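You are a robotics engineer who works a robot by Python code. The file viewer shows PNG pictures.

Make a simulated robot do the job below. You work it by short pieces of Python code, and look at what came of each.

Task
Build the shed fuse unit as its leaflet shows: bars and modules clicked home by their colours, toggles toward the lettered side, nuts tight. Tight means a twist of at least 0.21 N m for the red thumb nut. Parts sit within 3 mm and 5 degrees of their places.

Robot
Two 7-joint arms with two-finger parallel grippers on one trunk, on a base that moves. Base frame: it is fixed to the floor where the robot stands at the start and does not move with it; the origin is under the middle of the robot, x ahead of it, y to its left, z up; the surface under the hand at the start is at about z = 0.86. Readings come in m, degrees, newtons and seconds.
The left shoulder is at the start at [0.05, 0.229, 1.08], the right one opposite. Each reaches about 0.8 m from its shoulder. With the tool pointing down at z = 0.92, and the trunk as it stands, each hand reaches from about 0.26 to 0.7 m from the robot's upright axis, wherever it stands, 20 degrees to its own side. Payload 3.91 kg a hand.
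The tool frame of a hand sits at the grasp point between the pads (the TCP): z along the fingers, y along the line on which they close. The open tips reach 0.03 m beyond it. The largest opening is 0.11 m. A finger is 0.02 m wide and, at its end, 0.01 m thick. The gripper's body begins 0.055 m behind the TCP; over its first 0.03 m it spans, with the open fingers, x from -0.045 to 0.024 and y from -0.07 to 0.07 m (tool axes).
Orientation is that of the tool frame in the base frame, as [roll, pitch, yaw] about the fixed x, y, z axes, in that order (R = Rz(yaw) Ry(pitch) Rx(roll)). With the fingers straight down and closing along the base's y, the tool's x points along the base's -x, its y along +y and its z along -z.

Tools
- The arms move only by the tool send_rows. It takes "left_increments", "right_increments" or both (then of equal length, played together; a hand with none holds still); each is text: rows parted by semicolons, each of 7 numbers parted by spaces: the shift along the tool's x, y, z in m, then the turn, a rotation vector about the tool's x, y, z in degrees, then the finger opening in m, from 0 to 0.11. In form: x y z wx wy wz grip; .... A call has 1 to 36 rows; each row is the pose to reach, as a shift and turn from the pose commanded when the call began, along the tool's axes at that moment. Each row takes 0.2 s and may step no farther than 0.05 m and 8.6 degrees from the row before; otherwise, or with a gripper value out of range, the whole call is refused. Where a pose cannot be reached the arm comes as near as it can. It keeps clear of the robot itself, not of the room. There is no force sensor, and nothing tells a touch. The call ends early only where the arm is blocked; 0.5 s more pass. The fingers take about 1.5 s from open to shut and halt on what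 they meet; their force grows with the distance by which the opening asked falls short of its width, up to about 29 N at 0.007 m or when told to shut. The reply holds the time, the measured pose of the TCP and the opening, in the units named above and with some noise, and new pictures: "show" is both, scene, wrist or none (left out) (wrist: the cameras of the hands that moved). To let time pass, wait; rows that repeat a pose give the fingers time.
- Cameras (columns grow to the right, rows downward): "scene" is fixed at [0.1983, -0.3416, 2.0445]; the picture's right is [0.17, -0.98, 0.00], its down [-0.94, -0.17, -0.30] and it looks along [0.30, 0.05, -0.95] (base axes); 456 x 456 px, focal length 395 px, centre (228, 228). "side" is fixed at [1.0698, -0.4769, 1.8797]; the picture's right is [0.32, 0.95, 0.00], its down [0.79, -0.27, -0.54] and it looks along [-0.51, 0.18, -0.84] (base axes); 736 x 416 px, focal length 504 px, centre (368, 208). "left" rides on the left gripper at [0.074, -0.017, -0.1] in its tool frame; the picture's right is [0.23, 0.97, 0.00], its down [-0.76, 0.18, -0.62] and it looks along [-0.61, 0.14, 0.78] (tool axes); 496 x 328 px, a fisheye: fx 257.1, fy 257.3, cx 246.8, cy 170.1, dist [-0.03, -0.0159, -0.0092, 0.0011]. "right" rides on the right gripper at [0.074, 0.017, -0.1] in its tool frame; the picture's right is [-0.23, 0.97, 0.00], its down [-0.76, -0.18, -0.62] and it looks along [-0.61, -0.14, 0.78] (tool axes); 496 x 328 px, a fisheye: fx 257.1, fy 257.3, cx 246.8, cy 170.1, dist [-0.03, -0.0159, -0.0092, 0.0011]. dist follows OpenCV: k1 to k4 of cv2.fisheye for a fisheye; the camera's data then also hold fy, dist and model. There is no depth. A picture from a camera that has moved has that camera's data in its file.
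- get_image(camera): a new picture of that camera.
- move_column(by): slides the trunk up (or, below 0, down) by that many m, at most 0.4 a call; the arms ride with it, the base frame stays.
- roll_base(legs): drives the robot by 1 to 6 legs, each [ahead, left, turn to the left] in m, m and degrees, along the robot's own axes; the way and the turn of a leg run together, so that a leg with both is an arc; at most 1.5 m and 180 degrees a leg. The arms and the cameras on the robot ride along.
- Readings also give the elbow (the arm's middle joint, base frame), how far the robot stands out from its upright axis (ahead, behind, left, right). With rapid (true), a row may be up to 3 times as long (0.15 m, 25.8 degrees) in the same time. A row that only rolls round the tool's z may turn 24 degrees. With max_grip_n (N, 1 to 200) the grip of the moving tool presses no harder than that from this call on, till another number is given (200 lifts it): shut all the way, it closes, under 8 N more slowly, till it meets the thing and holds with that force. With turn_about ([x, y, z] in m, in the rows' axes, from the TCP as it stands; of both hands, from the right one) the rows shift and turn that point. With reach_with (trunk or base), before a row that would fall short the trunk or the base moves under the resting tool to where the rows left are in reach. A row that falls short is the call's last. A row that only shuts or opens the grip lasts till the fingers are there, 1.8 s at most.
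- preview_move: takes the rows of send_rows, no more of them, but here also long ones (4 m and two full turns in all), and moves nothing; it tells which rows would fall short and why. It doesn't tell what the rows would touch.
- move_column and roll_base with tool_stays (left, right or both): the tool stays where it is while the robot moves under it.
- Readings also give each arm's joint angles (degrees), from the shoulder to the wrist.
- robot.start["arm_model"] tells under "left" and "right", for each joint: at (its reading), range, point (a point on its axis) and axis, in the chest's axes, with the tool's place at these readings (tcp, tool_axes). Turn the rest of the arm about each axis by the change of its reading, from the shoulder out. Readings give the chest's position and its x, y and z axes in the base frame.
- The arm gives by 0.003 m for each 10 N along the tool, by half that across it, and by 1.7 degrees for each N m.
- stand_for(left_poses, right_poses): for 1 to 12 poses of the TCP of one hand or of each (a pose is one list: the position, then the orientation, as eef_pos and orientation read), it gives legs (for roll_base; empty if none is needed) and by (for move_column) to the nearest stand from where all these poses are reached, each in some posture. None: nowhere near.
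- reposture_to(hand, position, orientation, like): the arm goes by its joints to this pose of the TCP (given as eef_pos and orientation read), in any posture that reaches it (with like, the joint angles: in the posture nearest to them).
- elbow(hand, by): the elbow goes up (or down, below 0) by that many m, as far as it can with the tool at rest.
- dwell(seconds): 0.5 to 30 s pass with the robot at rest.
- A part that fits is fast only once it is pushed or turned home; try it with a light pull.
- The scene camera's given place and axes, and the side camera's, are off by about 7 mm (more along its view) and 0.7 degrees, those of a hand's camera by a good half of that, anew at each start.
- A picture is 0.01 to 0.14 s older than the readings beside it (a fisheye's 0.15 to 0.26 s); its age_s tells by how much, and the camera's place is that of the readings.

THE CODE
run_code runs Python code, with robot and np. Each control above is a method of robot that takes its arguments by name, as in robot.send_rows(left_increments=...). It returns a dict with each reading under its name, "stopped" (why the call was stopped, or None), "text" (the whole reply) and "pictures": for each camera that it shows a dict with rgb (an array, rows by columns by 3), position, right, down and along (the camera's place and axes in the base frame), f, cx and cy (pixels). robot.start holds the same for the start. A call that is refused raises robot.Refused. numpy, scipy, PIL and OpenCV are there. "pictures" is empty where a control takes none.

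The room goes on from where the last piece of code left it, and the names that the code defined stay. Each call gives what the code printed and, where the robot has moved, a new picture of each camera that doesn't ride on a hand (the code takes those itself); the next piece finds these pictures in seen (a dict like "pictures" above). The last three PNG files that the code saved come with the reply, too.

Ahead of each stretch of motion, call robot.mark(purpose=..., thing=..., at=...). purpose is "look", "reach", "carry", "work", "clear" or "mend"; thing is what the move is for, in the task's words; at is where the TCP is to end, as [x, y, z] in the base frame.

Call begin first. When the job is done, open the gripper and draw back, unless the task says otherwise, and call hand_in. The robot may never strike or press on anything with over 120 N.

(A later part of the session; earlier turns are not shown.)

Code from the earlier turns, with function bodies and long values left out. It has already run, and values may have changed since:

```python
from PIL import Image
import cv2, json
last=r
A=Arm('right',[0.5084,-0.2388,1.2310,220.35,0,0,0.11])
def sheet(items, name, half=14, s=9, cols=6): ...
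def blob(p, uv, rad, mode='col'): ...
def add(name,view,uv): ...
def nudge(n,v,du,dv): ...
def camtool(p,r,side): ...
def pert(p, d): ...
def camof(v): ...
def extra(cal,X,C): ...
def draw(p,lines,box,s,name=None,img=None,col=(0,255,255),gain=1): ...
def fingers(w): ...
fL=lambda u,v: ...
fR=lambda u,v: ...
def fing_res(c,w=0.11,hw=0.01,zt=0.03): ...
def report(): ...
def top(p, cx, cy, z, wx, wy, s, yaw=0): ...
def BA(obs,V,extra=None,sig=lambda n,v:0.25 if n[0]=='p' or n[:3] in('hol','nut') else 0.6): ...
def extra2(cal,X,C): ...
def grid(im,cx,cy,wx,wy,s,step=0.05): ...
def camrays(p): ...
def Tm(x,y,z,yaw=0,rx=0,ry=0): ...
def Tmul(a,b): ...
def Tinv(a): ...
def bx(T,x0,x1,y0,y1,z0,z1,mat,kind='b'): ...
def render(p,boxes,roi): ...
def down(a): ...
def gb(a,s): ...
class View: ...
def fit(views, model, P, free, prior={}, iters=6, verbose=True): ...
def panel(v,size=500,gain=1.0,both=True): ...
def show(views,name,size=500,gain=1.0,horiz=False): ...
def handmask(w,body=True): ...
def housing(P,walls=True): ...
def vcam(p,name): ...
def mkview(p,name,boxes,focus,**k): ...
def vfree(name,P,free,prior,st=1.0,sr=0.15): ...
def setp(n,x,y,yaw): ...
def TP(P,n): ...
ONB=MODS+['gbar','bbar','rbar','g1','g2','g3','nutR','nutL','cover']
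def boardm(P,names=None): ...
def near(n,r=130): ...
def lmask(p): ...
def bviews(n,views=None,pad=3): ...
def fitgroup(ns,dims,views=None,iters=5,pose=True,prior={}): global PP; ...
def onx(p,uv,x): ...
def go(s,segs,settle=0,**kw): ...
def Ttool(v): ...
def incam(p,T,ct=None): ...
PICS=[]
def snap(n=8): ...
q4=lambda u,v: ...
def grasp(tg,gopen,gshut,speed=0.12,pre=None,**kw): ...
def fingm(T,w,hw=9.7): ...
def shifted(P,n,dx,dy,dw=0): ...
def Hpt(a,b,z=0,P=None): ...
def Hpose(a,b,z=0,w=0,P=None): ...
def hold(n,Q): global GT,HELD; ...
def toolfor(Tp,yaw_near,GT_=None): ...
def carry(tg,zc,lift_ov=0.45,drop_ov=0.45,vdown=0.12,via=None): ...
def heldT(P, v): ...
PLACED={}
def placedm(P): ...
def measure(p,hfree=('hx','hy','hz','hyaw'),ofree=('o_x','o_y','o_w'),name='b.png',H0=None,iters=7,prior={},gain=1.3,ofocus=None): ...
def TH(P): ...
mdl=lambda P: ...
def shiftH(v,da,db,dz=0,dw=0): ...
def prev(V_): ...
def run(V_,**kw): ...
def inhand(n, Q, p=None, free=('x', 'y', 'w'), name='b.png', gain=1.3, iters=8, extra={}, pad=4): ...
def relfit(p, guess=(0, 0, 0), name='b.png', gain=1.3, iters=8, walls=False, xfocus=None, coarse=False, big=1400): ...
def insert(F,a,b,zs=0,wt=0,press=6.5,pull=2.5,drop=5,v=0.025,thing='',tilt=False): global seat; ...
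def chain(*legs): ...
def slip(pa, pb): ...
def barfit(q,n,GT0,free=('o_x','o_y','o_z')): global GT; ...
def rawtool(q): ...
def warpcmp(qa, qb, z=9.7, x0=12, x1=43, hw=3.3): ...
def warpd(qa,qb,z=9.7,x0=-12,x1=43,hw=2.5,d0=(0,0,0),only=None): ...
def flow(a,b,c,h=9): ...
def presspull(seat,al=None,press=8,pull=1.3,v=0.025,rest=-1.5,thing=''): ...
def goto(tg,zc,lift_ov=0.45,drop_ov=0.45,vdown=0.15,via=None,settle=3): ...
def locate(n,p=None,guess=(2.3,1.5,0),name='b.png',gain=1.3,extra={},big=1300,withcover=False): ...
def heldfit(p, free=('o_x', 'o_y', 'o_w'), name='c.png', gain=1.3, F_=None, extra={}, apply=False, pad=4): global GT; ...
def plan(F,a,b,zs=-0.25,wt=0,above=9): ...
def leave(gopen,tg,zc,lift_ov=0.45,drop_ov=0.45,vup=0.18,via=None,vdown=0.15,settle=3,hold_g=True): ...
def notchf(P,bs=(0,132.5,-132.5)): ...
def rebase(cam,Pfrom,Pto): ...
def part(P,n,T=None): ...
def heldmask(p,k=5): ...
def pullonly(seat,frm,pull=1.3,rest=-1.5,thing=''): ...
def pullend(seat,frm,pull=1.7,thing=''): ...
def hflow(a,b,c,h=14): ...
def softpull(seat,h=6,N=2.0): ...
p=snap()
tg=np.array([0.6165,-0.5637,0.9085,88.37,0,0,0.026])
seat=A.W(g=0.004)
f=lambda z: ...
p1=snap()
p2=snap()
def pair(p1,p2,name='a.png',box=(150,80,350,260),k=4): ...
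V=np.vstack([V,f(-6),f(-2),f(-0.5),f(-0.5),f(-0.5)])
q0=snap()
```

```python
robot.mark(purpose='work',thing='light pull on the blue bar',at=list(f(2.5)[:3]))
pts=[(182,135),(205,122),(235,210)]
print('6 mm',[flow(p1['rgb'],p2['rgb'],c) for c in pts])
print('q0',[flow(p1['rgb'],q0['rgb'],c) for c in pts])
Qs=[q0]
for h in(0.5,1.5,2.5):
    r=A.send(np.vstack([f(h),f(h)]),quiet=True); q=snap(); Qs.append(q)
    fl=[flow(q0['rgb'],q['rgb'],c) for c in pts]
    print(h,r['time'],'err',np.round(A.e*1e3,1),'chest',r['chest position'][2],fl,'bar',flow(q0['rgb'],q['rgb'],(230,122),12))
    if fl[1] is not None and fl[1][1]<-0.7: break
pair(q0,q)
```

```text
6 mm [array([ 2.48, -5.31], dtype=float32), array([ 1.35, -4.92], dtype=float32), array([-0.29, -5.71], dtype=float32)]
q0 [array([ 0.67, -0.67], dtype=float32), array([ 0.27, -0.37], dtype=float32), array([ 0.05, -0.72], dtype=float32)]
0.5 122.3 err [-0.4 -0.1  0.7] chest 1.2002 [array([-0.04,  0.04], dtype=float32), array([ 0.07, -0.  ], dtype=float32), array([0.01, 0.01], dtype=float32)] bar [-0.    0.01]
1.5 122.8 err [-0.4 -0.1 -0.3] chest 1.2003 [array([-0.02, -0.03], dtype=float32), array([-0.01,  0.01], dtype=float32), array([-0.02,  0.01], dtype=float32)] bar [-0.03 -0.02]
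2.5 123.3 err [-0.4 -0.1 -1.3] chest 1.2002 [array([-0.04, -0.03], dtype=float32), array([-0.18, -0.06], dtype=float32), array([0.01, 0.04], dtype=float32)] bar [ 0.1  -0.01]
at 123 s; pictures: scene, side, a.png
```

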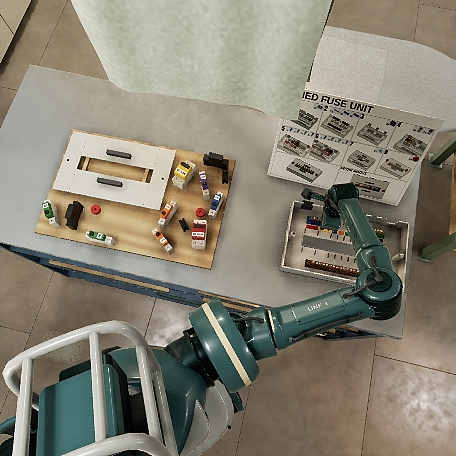

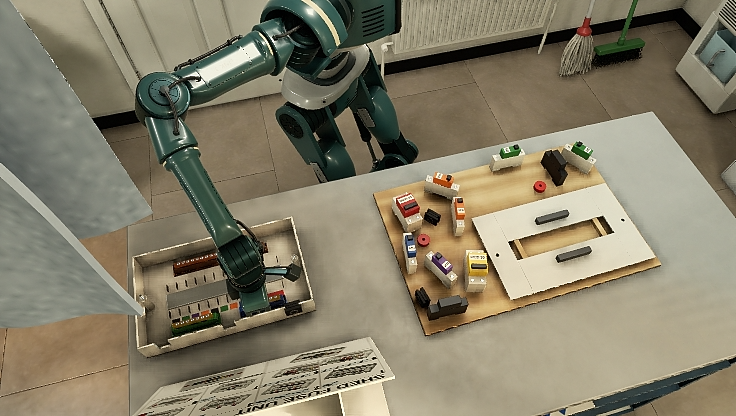

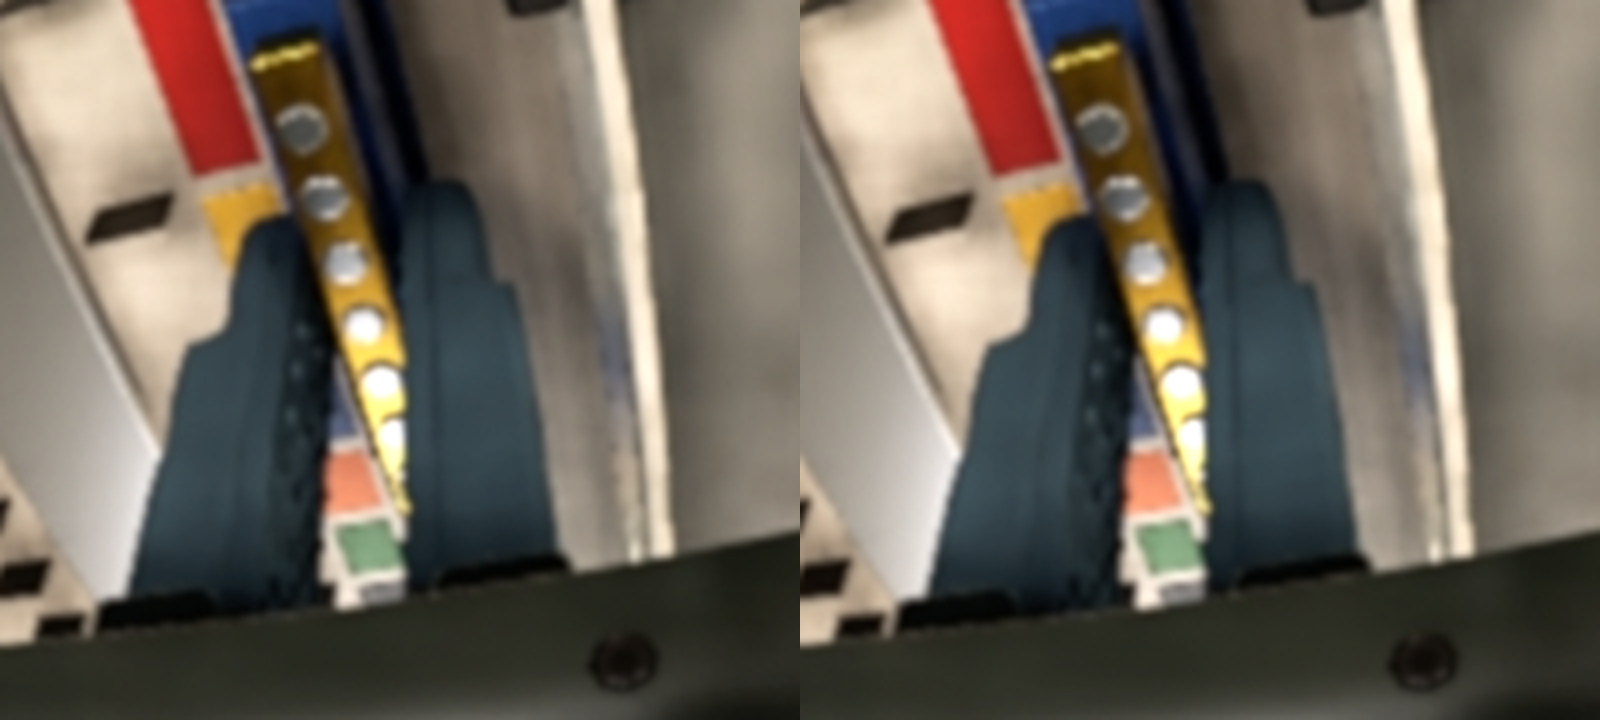

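```python
for h in(3.4,4.3):
    r=A.send(np.vstack([f(h),f(h)]),quiet=True); q=snap(); Qs.append(q)
    fl=[flow(q0['rgb'],q['rgb'],c) for c in pts]
    print(h,r['time'],'err',np.round(A.e*1e3,1),'chest',r['chest position'][2],fl,'bar',flow(q0['rgb'],q['rgb'],(230,122),12))
    if fl[1] is not None and fl[1][1]<-0.7: break
pair(q0,q)
```

```text
3.4 124.2 err [1.7 0.3 1.8] chest 1.2004 [array([ 0.81, -3.02], dtype=float32), array([ 0.03, -2.77], dtype=float32), array([ 0.04, -2.56], dtype=float32)] bar [0.54 0.08]
at 124 s; pictures: scene, side, a.png
```

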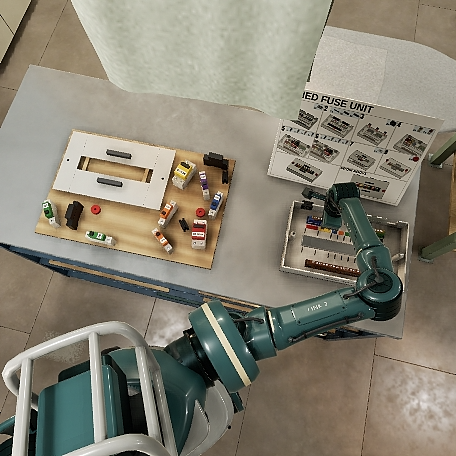

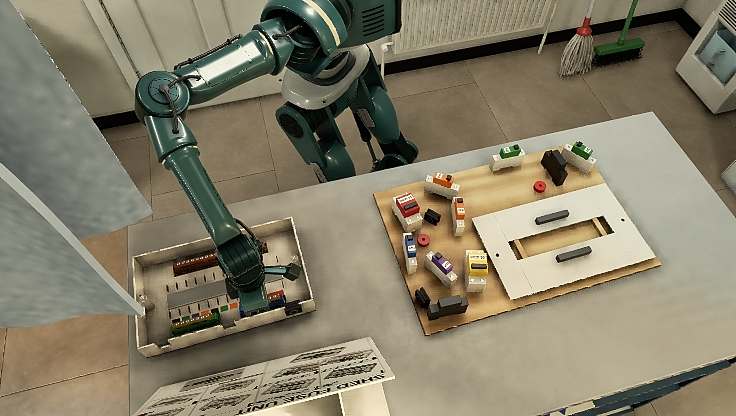

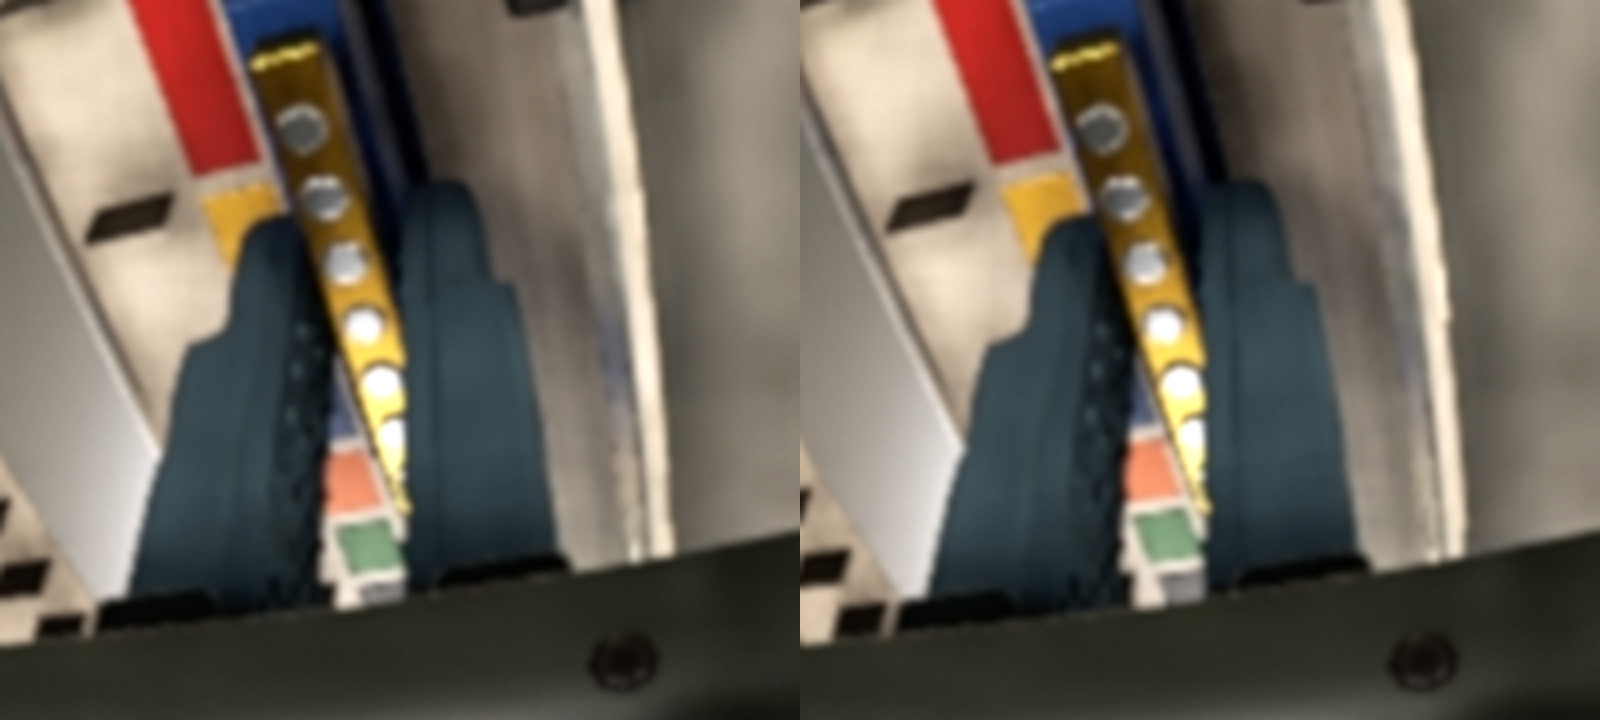

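```python
robot.mark(purpose='mend',thing='lift the blue bar clear and press it home again',at=list(seat[:3]))
V=chain(([(f(26),0.08)],0),([(f(7),0.06),(f(-7),0.025,0.25)],1))
V=np.vstack([V,f(-4),f(0),f(0.3)])
r=A.send(V,max_grip_n=200); q0=snap()
robot.mark(purpose='work',thing='light pull on the blue bar',at=list(f(5)[:3]))
r=A.send(np.vstack([f(0.3),f(0.3),f(0.8),f(2),f(3.5),f(5),f(5),f(5)]),max_grip_n=1); q1=snap()
print([flow(q0['rgb'],q1['rgb'],c) for c in pts],'bar',flow(q0['rgb'],q1['rgb'],(230,122),10))
print('before',flow(p1['rgb'],p2['rgb'],(230,122),10))
pair(q0,q1)
```

```text
t 127.4 cmd [ 0.6165 -0.5637  0.9088 88.37    0.      0.      0.004 ] err mm [-1.   1.1  0. ] deg [-0.11 -0.2   0.03] w 0.0131 
   q [59.7, 109.0, -90.8, 87.9, -78.1, 61.0, -72.3] elb [0.3554, -0.6177, 1.2404] chest z 1.2001
t 129.1 cmd [ 0.6165 -0.5637  0.9135 88.37    0.      0.      0.004 ] err mm [0.8 0.8 1.8] deg [ 0.1  -0.    0.13] w 0.0142 
   q [61.8, 109.4, -91.1, 88.0, -78.8, 62.7, -72.3] elb [0.3508, -0.6167, 1.238] chest z 1.1998
[array([ 2.31, -4.37], dtype=float32), array([ 1.17, -4.05], dtype=float32), array([-0.55, -4.56], dtype=float32)] bar [ 0.59 -1.37]
before [ 0.86 -0.63]
at 129 s; pictures: scene, side, a.png
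```

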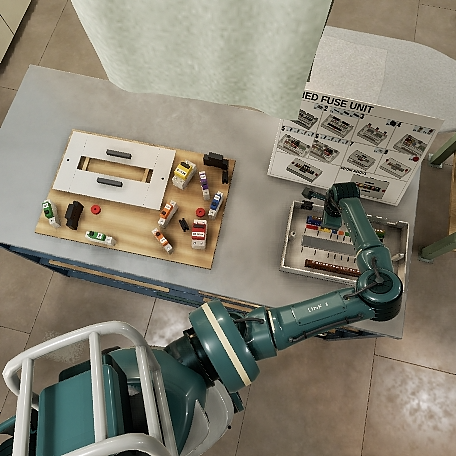

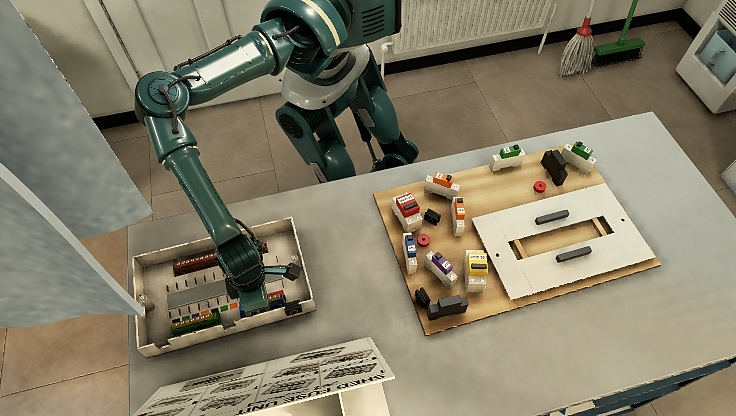

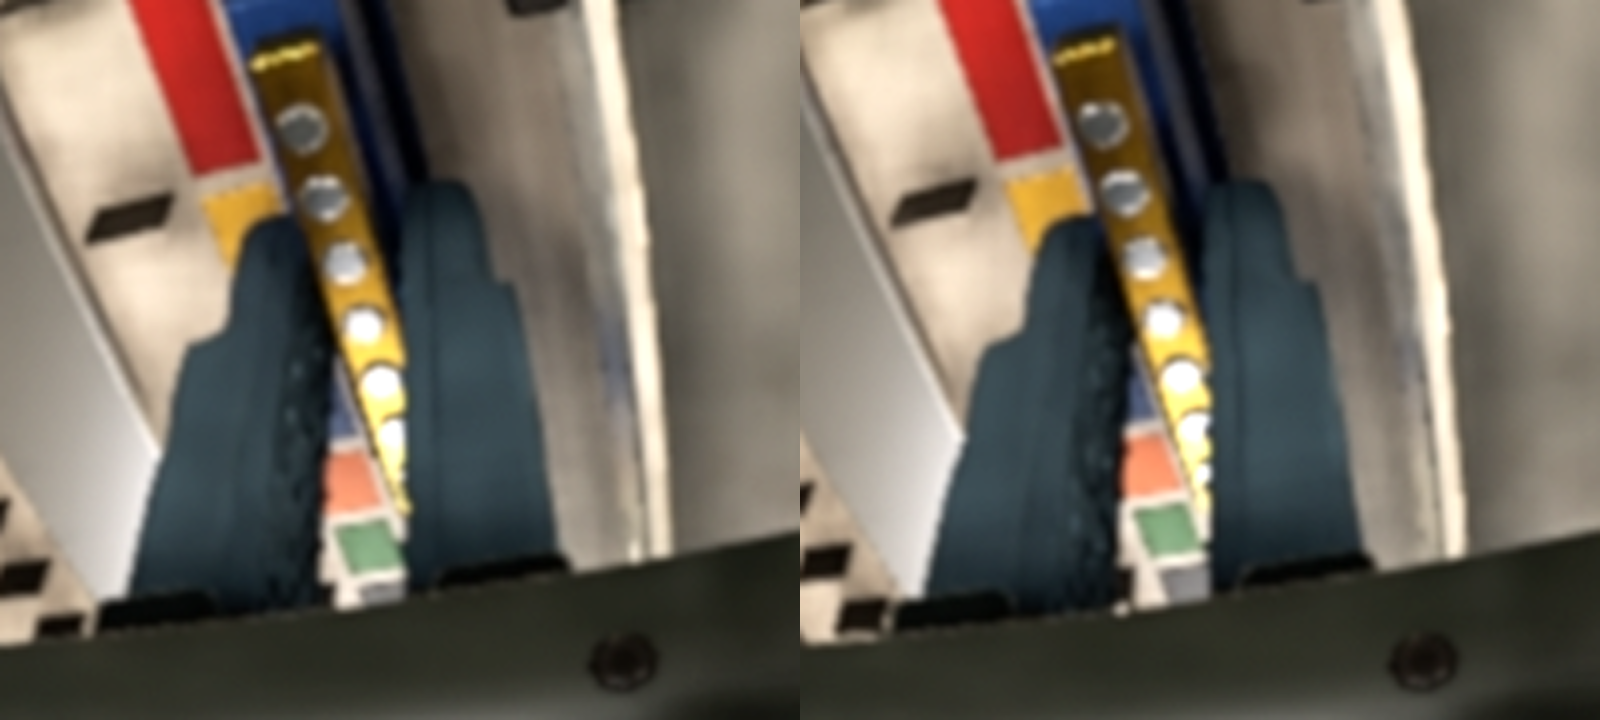

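```python
robot.dwell(1.0); q2=snap()
print([flow(q1['rgb'],q2['rgb'],c) for c in pts],'bar',flow(q1['rgb'],q2['rgb'],(230,122),10))
for i,q in enumerate(PICS): print(i,q['r']['time'],np.round(q['cmd'],4),q['w'],q.get('age_s'),q['r']['right_eef_pos'] if 'right_eef_pos' in q['r'] else None)
print(list(last.keys())); print(last['text'])
```

```text
Traceback (most recent call last):
  File "code89", line 1, in <module>
    robot.dwell(1.0); q2=snap()
    ~~~~~~~~~~~^^^^^
TypeError: Robot.__getattr__.<locals>.call() takes 0 positional arguments but 1 was given
at 129 s; pictures: none, as the robot has not moved
```

```python
r=robot.dwell(seconds=1.0); last=r; q2=snap()
print([flow(q1['rgb'],q2['rgb'],c) for c in pts],'bar',flow(q1['rgb'],q2['rgb'],(230,122),10))
for i,q in enumerate(PICS): print(i,q['r']['time'],np.round(q['cmd'],4),q['w'],q.get('age_s'),q['r']['right_eef_pos'] if 'right_eef_pos' in q['r'] else None)
print(list(last.keys())); print(last['text'])
```

```text
[array([ 0.38, -0.61], dtype=float32), array([ 0.4, -0.7], dtype=float32), array([-0.03, -0.86], dtype=float32)] bar [ 0.03 -0.02]
0 15.7 [ 0.4395 -0.195   0.975  85.3     0.      0.      0.04  ] 0.0404 0.225 [0.4398, -0.1935, 0.9761]
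1 17.8 [ 0.4377 -0.195   0.905  85.15    0.      0.      0.004 ] 0.0135 0.232 [0.4374, -0.1947, 0.9053]
2 22.2 [ 0.6118 -0.7044  0.9216 88.0189  0.      0.      0.004 ] 0.0135 0.246 [0.6112, -0.703, 0.9219]
3 24.3 [ 0.6123 -0.7055  0.8977 88.5689  0.      0.      0.004 ] 0.0135 0.253 [0.612, -0.7046, 0.9042]
4 25.6 [ 0.6123 -0.7055  0.9062 88.5689  0.      0.      0.004 ] 0.0135 0.224 [0.612, -0.7045, 0.9042]
5 30.8 [ 0.541   0.0396  0.96   78.9625  0.      0.      0.04  ] 0.04 0.242 [0.5422, 0.0408, 0.9609]
6 33.1 [ 0.5397  0.0395  0.904  79.7     0.      0.      0.004 ] 0.0134 0.249 [0.5407, 0.0391, 0.904]
7 38.0 [ 0.6164 -0.5641  0.9186 88.4     0.      0.      0.004 ] 0.0134 0.232 [0.6166, -0.5636, 0.9179]
8 40.7 [ 0.6165 -0.5633  0.9069 88.6699  0.      0.      0.004 ] 0.0134 0.241 [0.6173, -0.5632, 0.9069]
9 41.6 [ 0.6165 -0.5633  0.9089 88.6699  0.      0.      0.004 ] 0.0134 0.244 [0.6175, -0.5636, 0.9093]
10 43.9 [ 0.6165 -0.5635  0.8955 88.5199  0.      0.      0.004 ] 0.0134 0.252 [0.6159, -0.5636, 0.9046]
11 45.2 [ 0.6165 -0.5635  0.9065 88.5199  0.      0.      0.004 ] 0.0134 0.256 [0.617, -0.5635, 0.9079]
12 49.7 [ 0.6165 -0.5636  0.9054 88.3699  0.      0.      0.004 ] 0.0134 0.238 [0.6173, -0.5619, 0.9068]
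13 50.4 [ 0.6165 -0.5636  0.9059 88.3699  0.      0.      0.004 ] 0.0134 0.24 [0.6171, -0.5632, 0.9076]
14 54.5 [ 0.6165 -0.5638  0.8918 88.3699  0.      0.      0.004 ] 0.0134 0.254 [0.6168, -0.5624, 0.9049]
15 56.4 [ 0.6165 -0.5638  0.9052 88.3699  0.      0.      0.004 ] 0.0134 0.227 [0.6162, -0.5636, 0.9053]
16 58.6 [ 0.6165 -0.5638  0.9082 88.3699  0.      0.      0.004 ] 0.0134 0.234 [0.617, -0.5626, 0.9089]
17 60.1 [ 0.6165 -0.5638  0.8998 88.3699  0.      0.      0.004 ] 0.0134 0.239 [0.6163, -0.5634, 0.9075]
18 62.5 [ 0.6165 -0.5638  0.9088 88.3699  0.      0.      0.004 ] 0.0134 0.247 [0.6173, -0.5635, 0.9115]
19 62.5 [ 0.6165 -0.5638  0.9088 88.3699  0.      0.      0.004 ] 0.0134 0.247 [0.6173, -0.5635, 0.9115]
20 64.8 [ 0.6165 -0.5638  0.9268 88.3699  0.      0.      0.004 ] 0.0134 0.238 [0.6184, -0.5629, 0.9278]
21 68.2 [ 0.6165 -0.5637  0.9059 88.3699  0.      0.      0.004 ] 0.0134 0.233 [0.6155, -0.5627, 0.9078]
22 69.2 [ 0.6165 -0.5637  0.9074 88.3699  0.      0.      0.024 ] 0.024 0.236 [0.6155, -0.5627, 0.9078]
23 73.7 [ 0.4819  0.0579  0.975  81.978   0.      0.      0.04  ] 0.0401 0.234 [0.4826, 0.0567, 0.9753]
24 75.8 [ 0.4815  0.0598  0.908  82.2     0.      0.      0.004 ] 0.0132 0.225 [0.4825, 0.0611, 0.9085]
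25 81.3 [ 0.4771 -0.6285  0.9235 87.9934  0.      0.      0.004 ] 0.0132 0.243 [0.4767, -0.6269, 0.9235]
26 84.6 [ 0.4784 -0.6279  0.9068 88.4042  0.      0.      0.004 ] 0.0132 0.254 [0.4793, -0.6276, 0.9084]
27 89.1 [ 0.5299 -0.0348  0.975  11.1949  0.      0.      0.04  ] 0.0395 0.236 [0.5303, -0.0337, 0.9742]
28 91.2 [ 0.5285 -0.0328  0.905  12.9     0.      0.      0.007 ] 0.0169 0.243 [0.5307, -0.0333, 0.9046]
29 95.5 [ 0.6538 -0.503   0.9585 88.4     0.      0.      0.007 ] 0.0169 0.257 [0.654, -0.5019, 0.959]
30 97.2 [ 0.6528 -0.5022  0.9442 88.5324  0.      0.      0.007 ] 0.0169 0.23 [0.6537, -0.5028, 0.9445]
31 98.9 [ 0.6531 -0.5023  0.9176 88.5324  0.      0.      0.007 ] 0.0169 0.235 [0.6547, -0.5032, 0.9255]
32 100.4 [ 0.6531 -0.5023  0.9233 88.5324  0.      0.      0.007 ] 0.0169 0.24 [0.6543, -0.5015, 0.9262]
33 101.9 [ 0.6531 -0.5023  0.9198 88.5324  0.      0.      0.007 ] 0.0169 0.228 [0.654, -0.5015, 0.9261]
34 103.1 [ 0.6531 -0.5023  0.9265 88.5324  0.      0.      0.007 ] 0.0169 0.249 [0.6547, -0.5008, 0.9276]
35 103.4 [ 0.6531 -0.5023  0.9265 88.5324  0.      0.      0.007 ] 0.0169 0.25 [0.6547, -0.5008, 0.9276]
36 105.7 [ 0.6531 -0.5023  0.9238 88.5324  0.      0.      0.026 ] 0.0261 0.225 [0.6535, -0.5018, 0.9236]
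37 108.2 [ 0.6531 -0.5023  0.9233 88.5324  0.      0.      0.007 ] 0.0167 0.249 [0.6543, -0.5017, 0.9256]
38 109.8 [ 0.6531 -0.5023  0.9308 88.5324  0.      0.      0.007 ] 0.0178 0.238 [0.6539, -0.5015, 0.9309]
39 111.0 [ 0.6531 -0.5023  0.9238 88.5324  0.      0.      0.007 ] 0.0167 0.242 [0.6541, -0.5025, 0.9255]
40 116.2 [ 0.6165 -0.5637  0.9085 88.37    0.      0.      0.004 ] 0.0131 0.226 [0.6182, -0.5626, 0.9084]
41 117.9 [ 0.6165 -0.5637  0.9145 88.37    0.      0.      0.004 ] 0.0137 0.232 [0.6165, -0.5634, 0.914]
42 121.8 [ 0.6165 -0.5637  0.908  88.37    0.      0.      0.004 ] 0.0131 0.245 [0.6161, -0.5638, 0.9097]
43 122.3 [ 0.6165 -0.5637  0.909  88.37    0.      0.      0.004 ] 0.0131 0.247 [0.6161, -0.5638, 0.9097]
44 122.8 [ 0.6165 -0.5637  0.91   88.37    0.      0.      0.004 ] 0.0131 0.248 [0.6161, -0.5638, 0.9097]
45 123.3 [ 0.6165 -0.5637  0.911  88.37    0.      0.      0.004 ] 0.0131 0.25 [0.6161, -0.5638, 0.9097]
46 124.2 [ 0.6165 -0.5637  0.9119 88.37    0.      0.      0.004 ] 0.0131 0.236 [0.6182, -0.5634, 0.9137]
47 127.4 [ 0.6165 -0.5637  0.9088 88.37    0.      0.      0.004 ] 0.0131 0.23 [0.6155, -0.5626, 0.9088]
48 129.1 [ 0.6165 -0.5637  0.9135 88.37    0.      0.      0.004 ] 0.0142 0.236 [0.6173, -0.5629, 0.9153]
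49 130.1 [ 0.6165 -0.5637  0.9135 88.37    0.      0.      0.004 ] 0.0142 0.239 [0.6172, -0.5628, 0.915]
['stopped', 'text', 'time', 'left_eef_pos', 'left_orientation', 'left_width', 'left_joint angles', 'left_elbow', 'right_eef_pos', 'right_orientation', 'right_width', 'right_joint angles', 'right_elbow', 'trunk travel left (down, up)', 'robot x, y, heading', 'stands out', 'chest position', 'chest axes', 'pictures']
time: 130.1
left_eef_pos: [0.148, 0.349, 1.2697]
left_orientation: [-179.8, -0.1, -104.8]
left_width: 0.1101
left_joint angles: [139.0, 51.4, -114.1, 81.4, -63.0, 109.7, -116.7]
left_elbow: [-0.1206, 0.2719, 1.349]
right_eef_pos: [0.6172, -0.5628, 0.915]
right_orientation: [-180.0, -0.1, 88.5]
right_width: 0.0142
right_joint angles: [61.7, 109.4, -91.1, 88.0, -78.7, 62.7, -72.4]
right_elbow: [0.3508, -0.6167, 1.238]
trunk travel left (down, up): [-0.42, 0.083]
robot x, y, heading: [0.0333, -0.1986, 40.3]
stands out: [0.498, 0.295, 0.528, 0.711]
chest position: [0.0304, -0.2014, 1.1998]
chest axes: [[0.7623, 0.6472, 0.0], [-0.6472, 0.7623, 0.0001], [0.0001, 0.0, 1.0]]
at 130 s; pictures: scene, side
```

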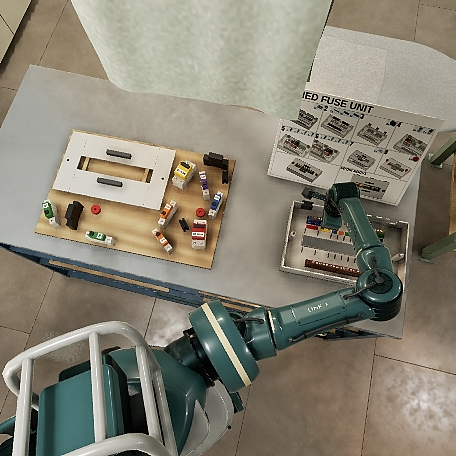

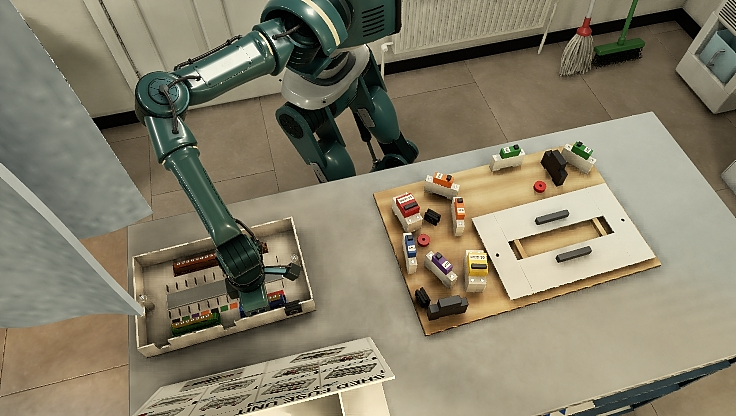

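```python
for i,j in((31,32),(32,33),(33,34),(36,37),(37,38),(37,39)):
    a,b=PICS[i],PICS[j]
    print(i,j,np.round((b['cmd'][2]-a['cmd'][2])*1e3,1),'bg',[flow(a['rgb'],b['rgb'],c) for c in[(157,157),(177,193),(140,160)]],'grommet',[flow(a['rgb'],b['rgb'],c,6) for c in[(246,118),(238,143),(243,180)]])
pair(PICS[37],PICS[38],box=(190,90,300,210),k=7)
for i,j in((3,4),(10,11),(14,15),(17,18),(21,22)):
    a,b=PICS[i],PICS[j]
    print(i,j,np.round((b['cmd'][2]-a['cmd'][2])*1e3,1),'bg',[flow(a['rgb'],b['rgb'],c) for c in pts],'bar',flow(a['rgb'],b['rgb'],(230,122),10))
```

```text
31 32 5.7 bg [array([-0.91, -0.65], dtype=float32), array([-0.44, -0.96], dtype=float32), array([-0.47, -0.21], dtype=float32)] grommet [None, array([-1.81, -0.69], dtype=float32), array([ 0.29, -0.61], dtype=float32)]
32 33 -3.5 bg [array([-0.91,  1.01], dtype=float32), array([0.13, 0.89], dtype=float32), array([0.04, 0.54], dtype=float32)] grommet [None, array([0.2 , 0.99], dtype=float32), array([-0.65,  0.44], dtype=float32)]
33 34 6.7 bg [array([ 0.4 , -0.71], dtype=float32), array([ 0.2 , -0.97], dtype=float32), array([ 0.26, -0.64], dtype=float32)] grommet [None, array([ 0.29, -0.56], dtype=float32), array([ 0.54, -0.34], dtype=float32)]
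36 37 -0.5 bg [array([-0.57, -0.18], dtype=float32), array([ 1.92, -1.77], dtype=float32), array([ 0.33, -0.31], dtype=float32)] grommet [array([-0.41, -0.26], dtype=float32), array([ 0.1 , -0.85], dtype=float32), array([-1.15, -1.48], dtype=float32)]
37 38 7.5 bg [array([ 2.24, -4.74], dtype=float32), None, None] grommet [None, None, array([ 8.32, -7.82], dtype=float32)]
37 39 0.5 bg [array([ 0.25, -0.02], dtype=float32), array([ 0.21, -0.05], dtype=float32), array([ 0.1 , -0.11], dtype=float32)] grommet [None, array([ 0.6 , -0.24], dtype=float32), array([0.05, 0.05], dtype=float32)]
3 4 8.5 bg [array([-0.18, -0.17], dtype=float32), array([ 0.07, -0.  ], dtype=float32), array([-0.07,  0.4 ], dtype=float32)] bar [0.   0.07]
10 11 11.0 bg [array([ 0.63, -1.51], dtype=float32), array([ 1.1 , -1.53], dtype=float32), array([ 0.02, -1.35], dtype=float32)] bar [0.62 0.51]
14 15 13.4 bg [array([ 1.35, -0.9 ], dtype=float32), array([ 0.8, -0.7], dtype=float32), array([ 0.08, -0.85], dtype=float32)] bar [ 0.4  -0.03]
17 18 9.0 bg [array([-0.09, -0.11], dtype=float32), array([-0.16,  0.02], dtype=float32), array([-0.02, -0.24], dtype=float32)] bar [-0.03  0.  ]
21 22 1.5 bg [array([-0.02,  0.59], dtype=float32), array([-0.66,  0.47], dtype=float32), array([-3.44,  1.54], dtype=float32)] bar [-1.33  1.25]
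at 130 s; pictures: a.png
```

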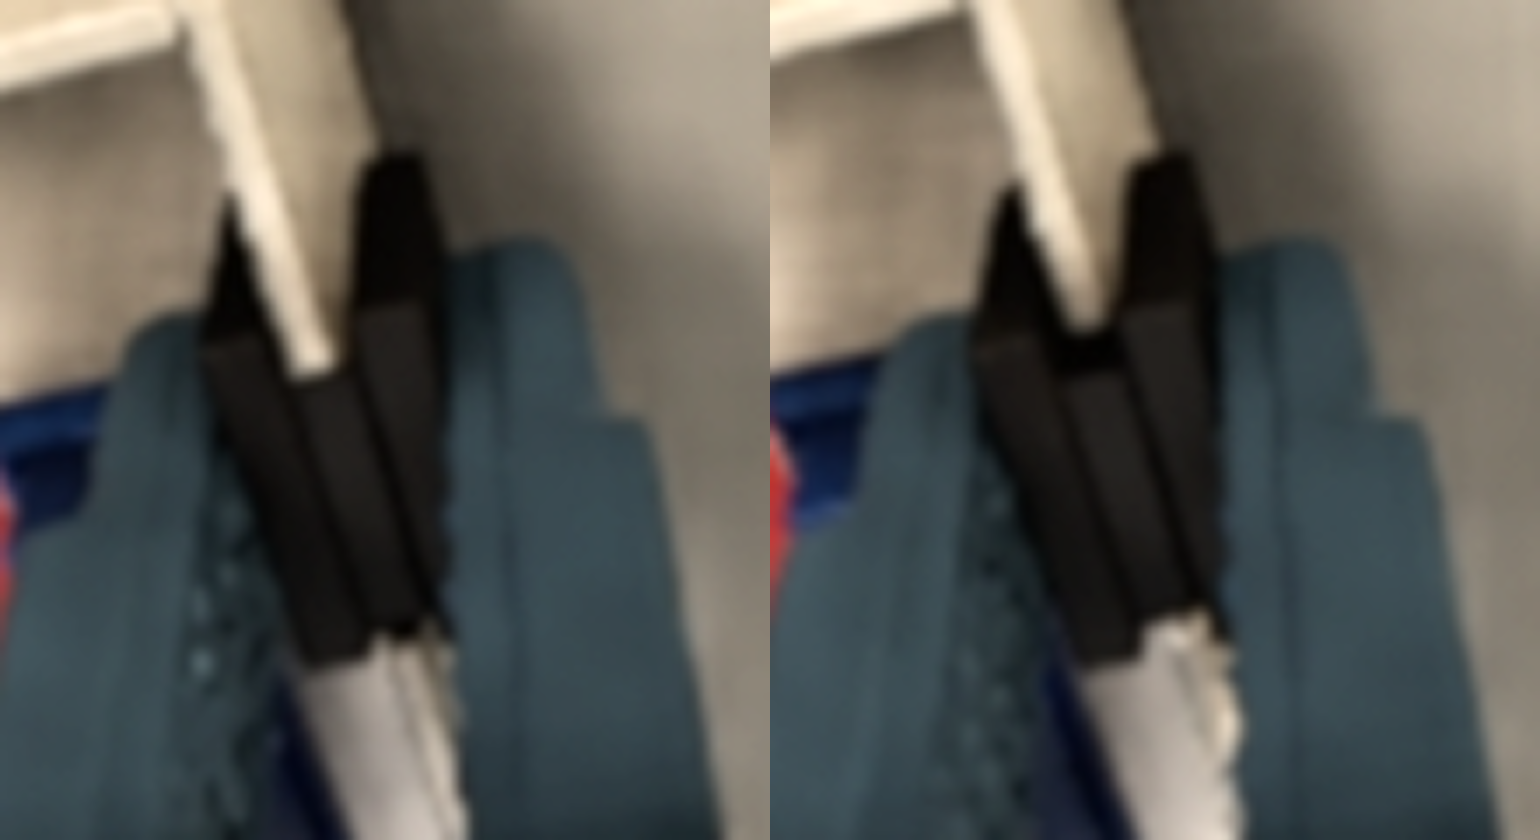

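```python
robot.mark(purpose='mend',thing='lift the blue bar clear and press it home again',at=list(seat[:3]))
V=chain(([(f(27),0.08)],0),([(f(8),0.06),(f(-6),0.025,0.25)],2))
V=np.vstack([A.v,V])
r1=A.send(V,max_grip_n=200); q3=snap()
robot.mark(purpose='work',thing='light pull on the blue bar',at=list(f(2.3)[:3]))
r2=A.send(np.vstack([f(-2),f(1.5),f(2.3),f(2.3),f(2.3)])); q4=snap()
print(r1['right_eef_pos'],r2['right_eef_pos'])
print([flow(q3['rgb'],q4['rgb'],c) for c in pts],'bar',flow(q3['rgb'],q4['rgb'],(230,122),10))
print('vs q0',[flow(q0['rgb'],q4['rgb'],c) for c in pts],'bar',flow(q0['rgb'],q4['rgb'],(230,122),10))
pair(q3,q4)
```

```text
t 133.0 cmd [ 0.6165 -0.5637  0.9025 88.37    0.      0.      0.004 ] err mm [0.4 0.7 8.1] deg [ 0.1  -0.1   0.13] w 0.0131 
   q [60.6, 108.8, -91.2, 87.4, -78.1, 61.5, -72.6] elb [0.3585, -0.6179, 1.2365] chest z 1.1985
t 134.1 cmd [ 0.6165 -0.5637  0.9108 88.37    0.      0.      0.004 ] err mm [ 0.5  0.7 -0.2] deg [ 0.1  -0.    0.13] w 0.0131 
   q [60.4, 109.1, -90.9, 87.9, -78.3, 61.6, -72.3] elb [0.3571, -0.6183, 1.239] chest z 1.1987
[0.6169, -0.563, 0.9106] [0.617, -0.563, 0.9106]
[array([-0.  , -0.08], dtype=float32), array([-0.04, -0.11], dtype=float32), array([ 0.01, -0.07], dtype=float32)] bar [ 0.28 -0.05]
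vs q0 [array([ 0.64, -1.26], dtype=float32), array([ 0.27, -1.08], dtype=float32), array([ 0.04, -0.92], dtype=float32)] bar [ 0.46 -1.42]
at 134 s; pictures: scene, side, a.png
```

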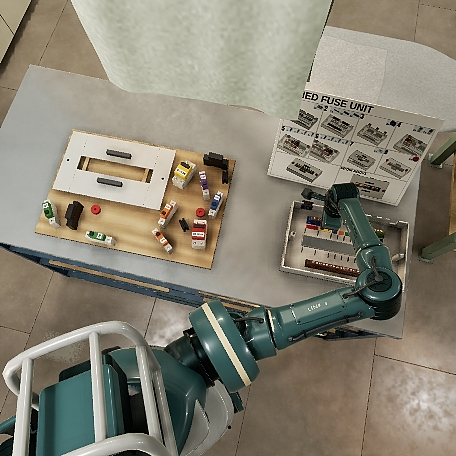

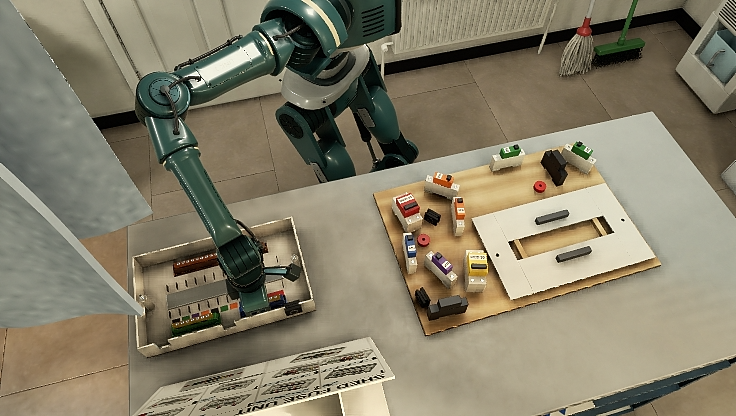

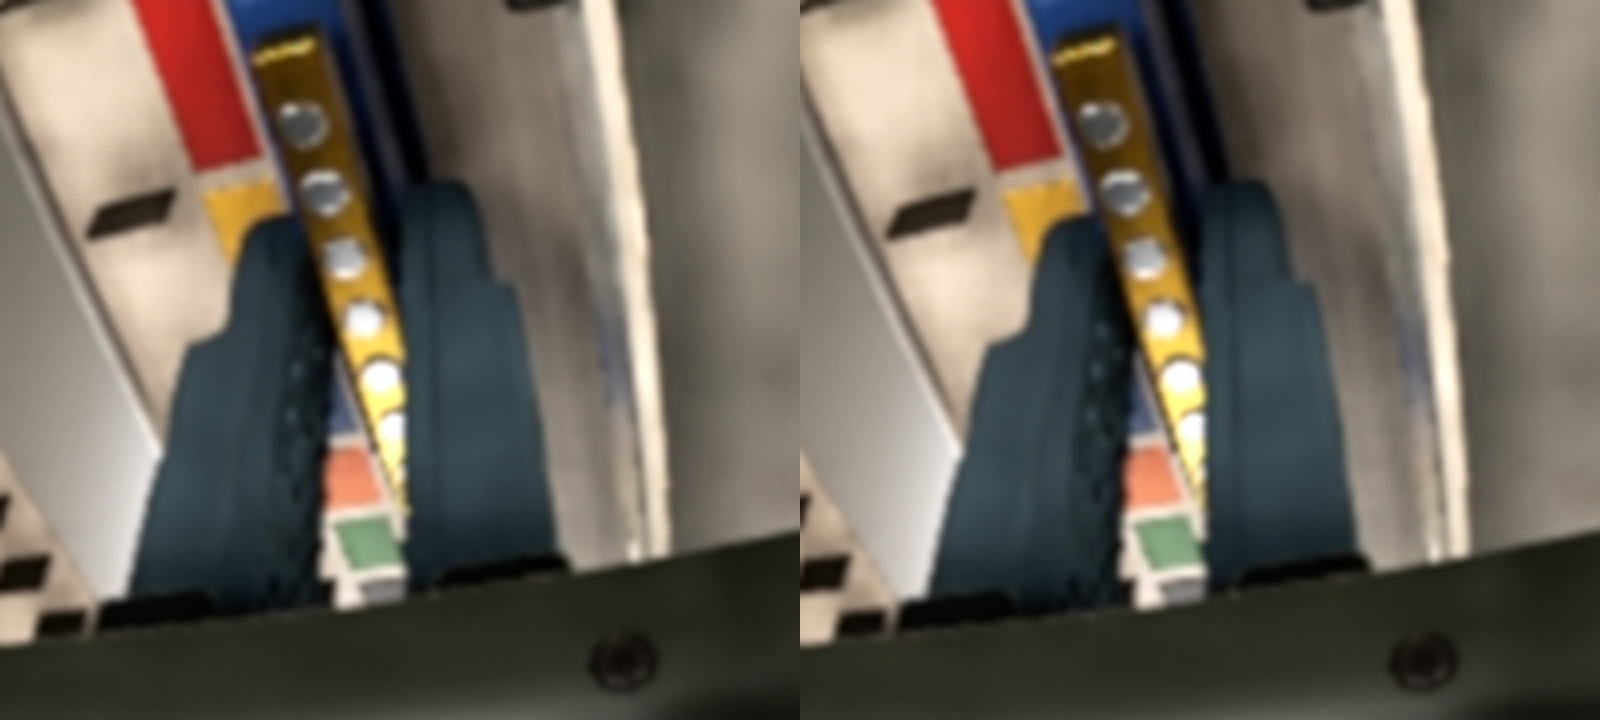

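```python
robot.mark(purpose='clear',thing='blue bar',at=list(A.v[:3]))
o=A.W(g=0.026); r3=A.send(np.vstack([o,o])); q5=snap()
print(r2['right_eef_pos'],r3['right_eef_pos'])
print([flow(q4['rgb'],q5['rgb'],c,7) for c in [(182,135),(165,215),(200,105),(290,84)]],'bar',flow(q4['rgb'],q5['rgb'],(230,122),8))
pair(q4,q5)
```

```text
t 134.9 cmd [ 0.6165 -0.5637  0.9108 88.37    0.      0.      0.026 ] err mm [-0.2  0.3  0.7] deg [ 0.1  -0.1   0.13] w 0.0263 
   q [60.5, 109.2, -90.8, 87.9, -78.3, 61.8, -72.4] elb [0.3535, -0.6187, 1.237] chest z 1.1988
[0.617, -0.563, 0.9106] [0.6163, -0.5634, 0.9115]
[array([ 1.75, -1.51], dtype=float32), None, None, None] bar [-0.97 -0.46]
at 135 s; pictures: scene, side, a.png
```

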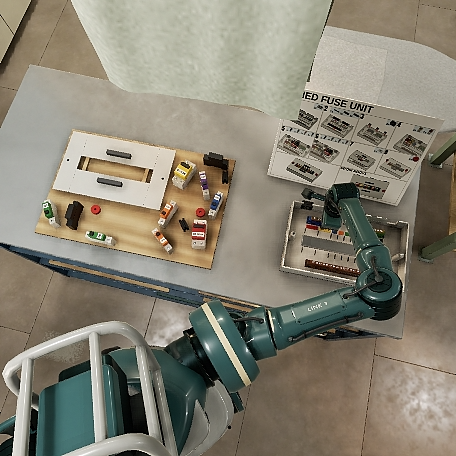

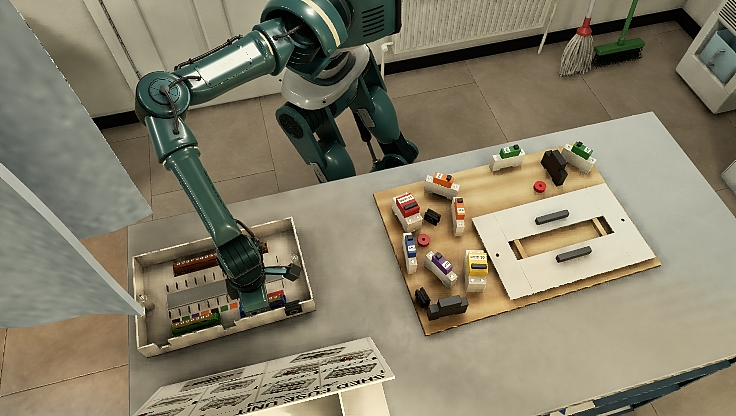

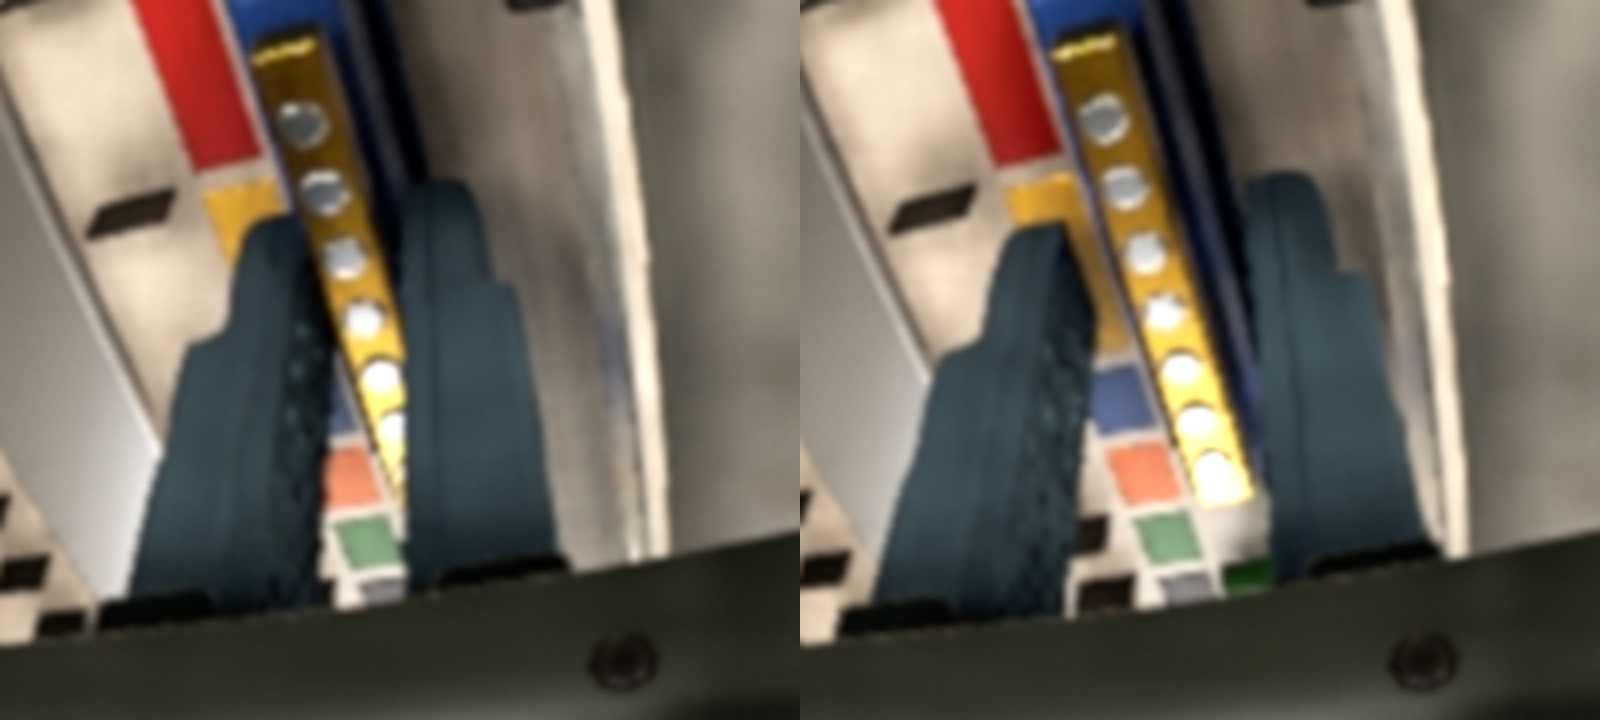

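```python
tg=np.array([0.6123,-0.7055,0.9085,88.5,0,0,0.026])
robot.mark(purpose='reach',thing='green bar, to check that it is clicked home',at=list(tg[:3]))
V=A.traj([(tg,0.16)]); c=A.W(tg,g=0.004)
r1=A.send(np.vstack([V,tg,c,c])); q3=snap()
seat=A.v.copy(); f=lambda z:shiftH(seat,0,0,z)
robot.mark(purpose='work',thing='light pull on the green bar',at=list(f(1.2)[:3]))
r2=A.send(np.vstack([f(1.2),f(1.2),f(1.2),f(1.2)])); q4=snap()
print(r1['right_eef_pos'],r2['right_eef_pos'])
print([flow(q3['rgb'],q4['rgb'],c) for c in [(182,135),(205,122),(235,210),(165,215)]],'bar',flow(q3['rgb'],q4['rgb'],(230,122),10))
pair(q3,q4)
```

```text
t 137.6 cmd [ 0.6123 -0.7055  0.9085 88.5     0.      0.      0.004 ] err mm [ 0.   0.3 -0.8] deg [ 0.2  -0.11  0.1 ] w 0.0132 
   q [67.0, 108.4, -104.3, 60.8, -63.6, 63.0, -103.1] elb [0.3565, -0.6203, 1.2284] chest z 1.2011
t 139.1 cmd [ 0.6123 -0.7055  0.9097 88.5     0.      0.      0.004 ] err mm [ 0.   0.3 -2. ] deg [ 0.2  -0.01  0.1 ] w 0.0132 
   q [66.9, 108.4, -104.2, 61.0, -63.7, 63.1, -103.0] elb [0.3531, -0.6214, 1.2247] chest z 1.201
[0.6123, -0.7052, 0.9077] [0.6123, -0.7052, 0.9077]
[array([ 0.01, -0.  ], dtype=float32), array([ 0.01, -0.02], dtype=float32), array([-0.02,  0.02], dtype=float32), None] bar [ 0.14 -0.04]
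at 139 s; pictures: scene, side, a.png
```

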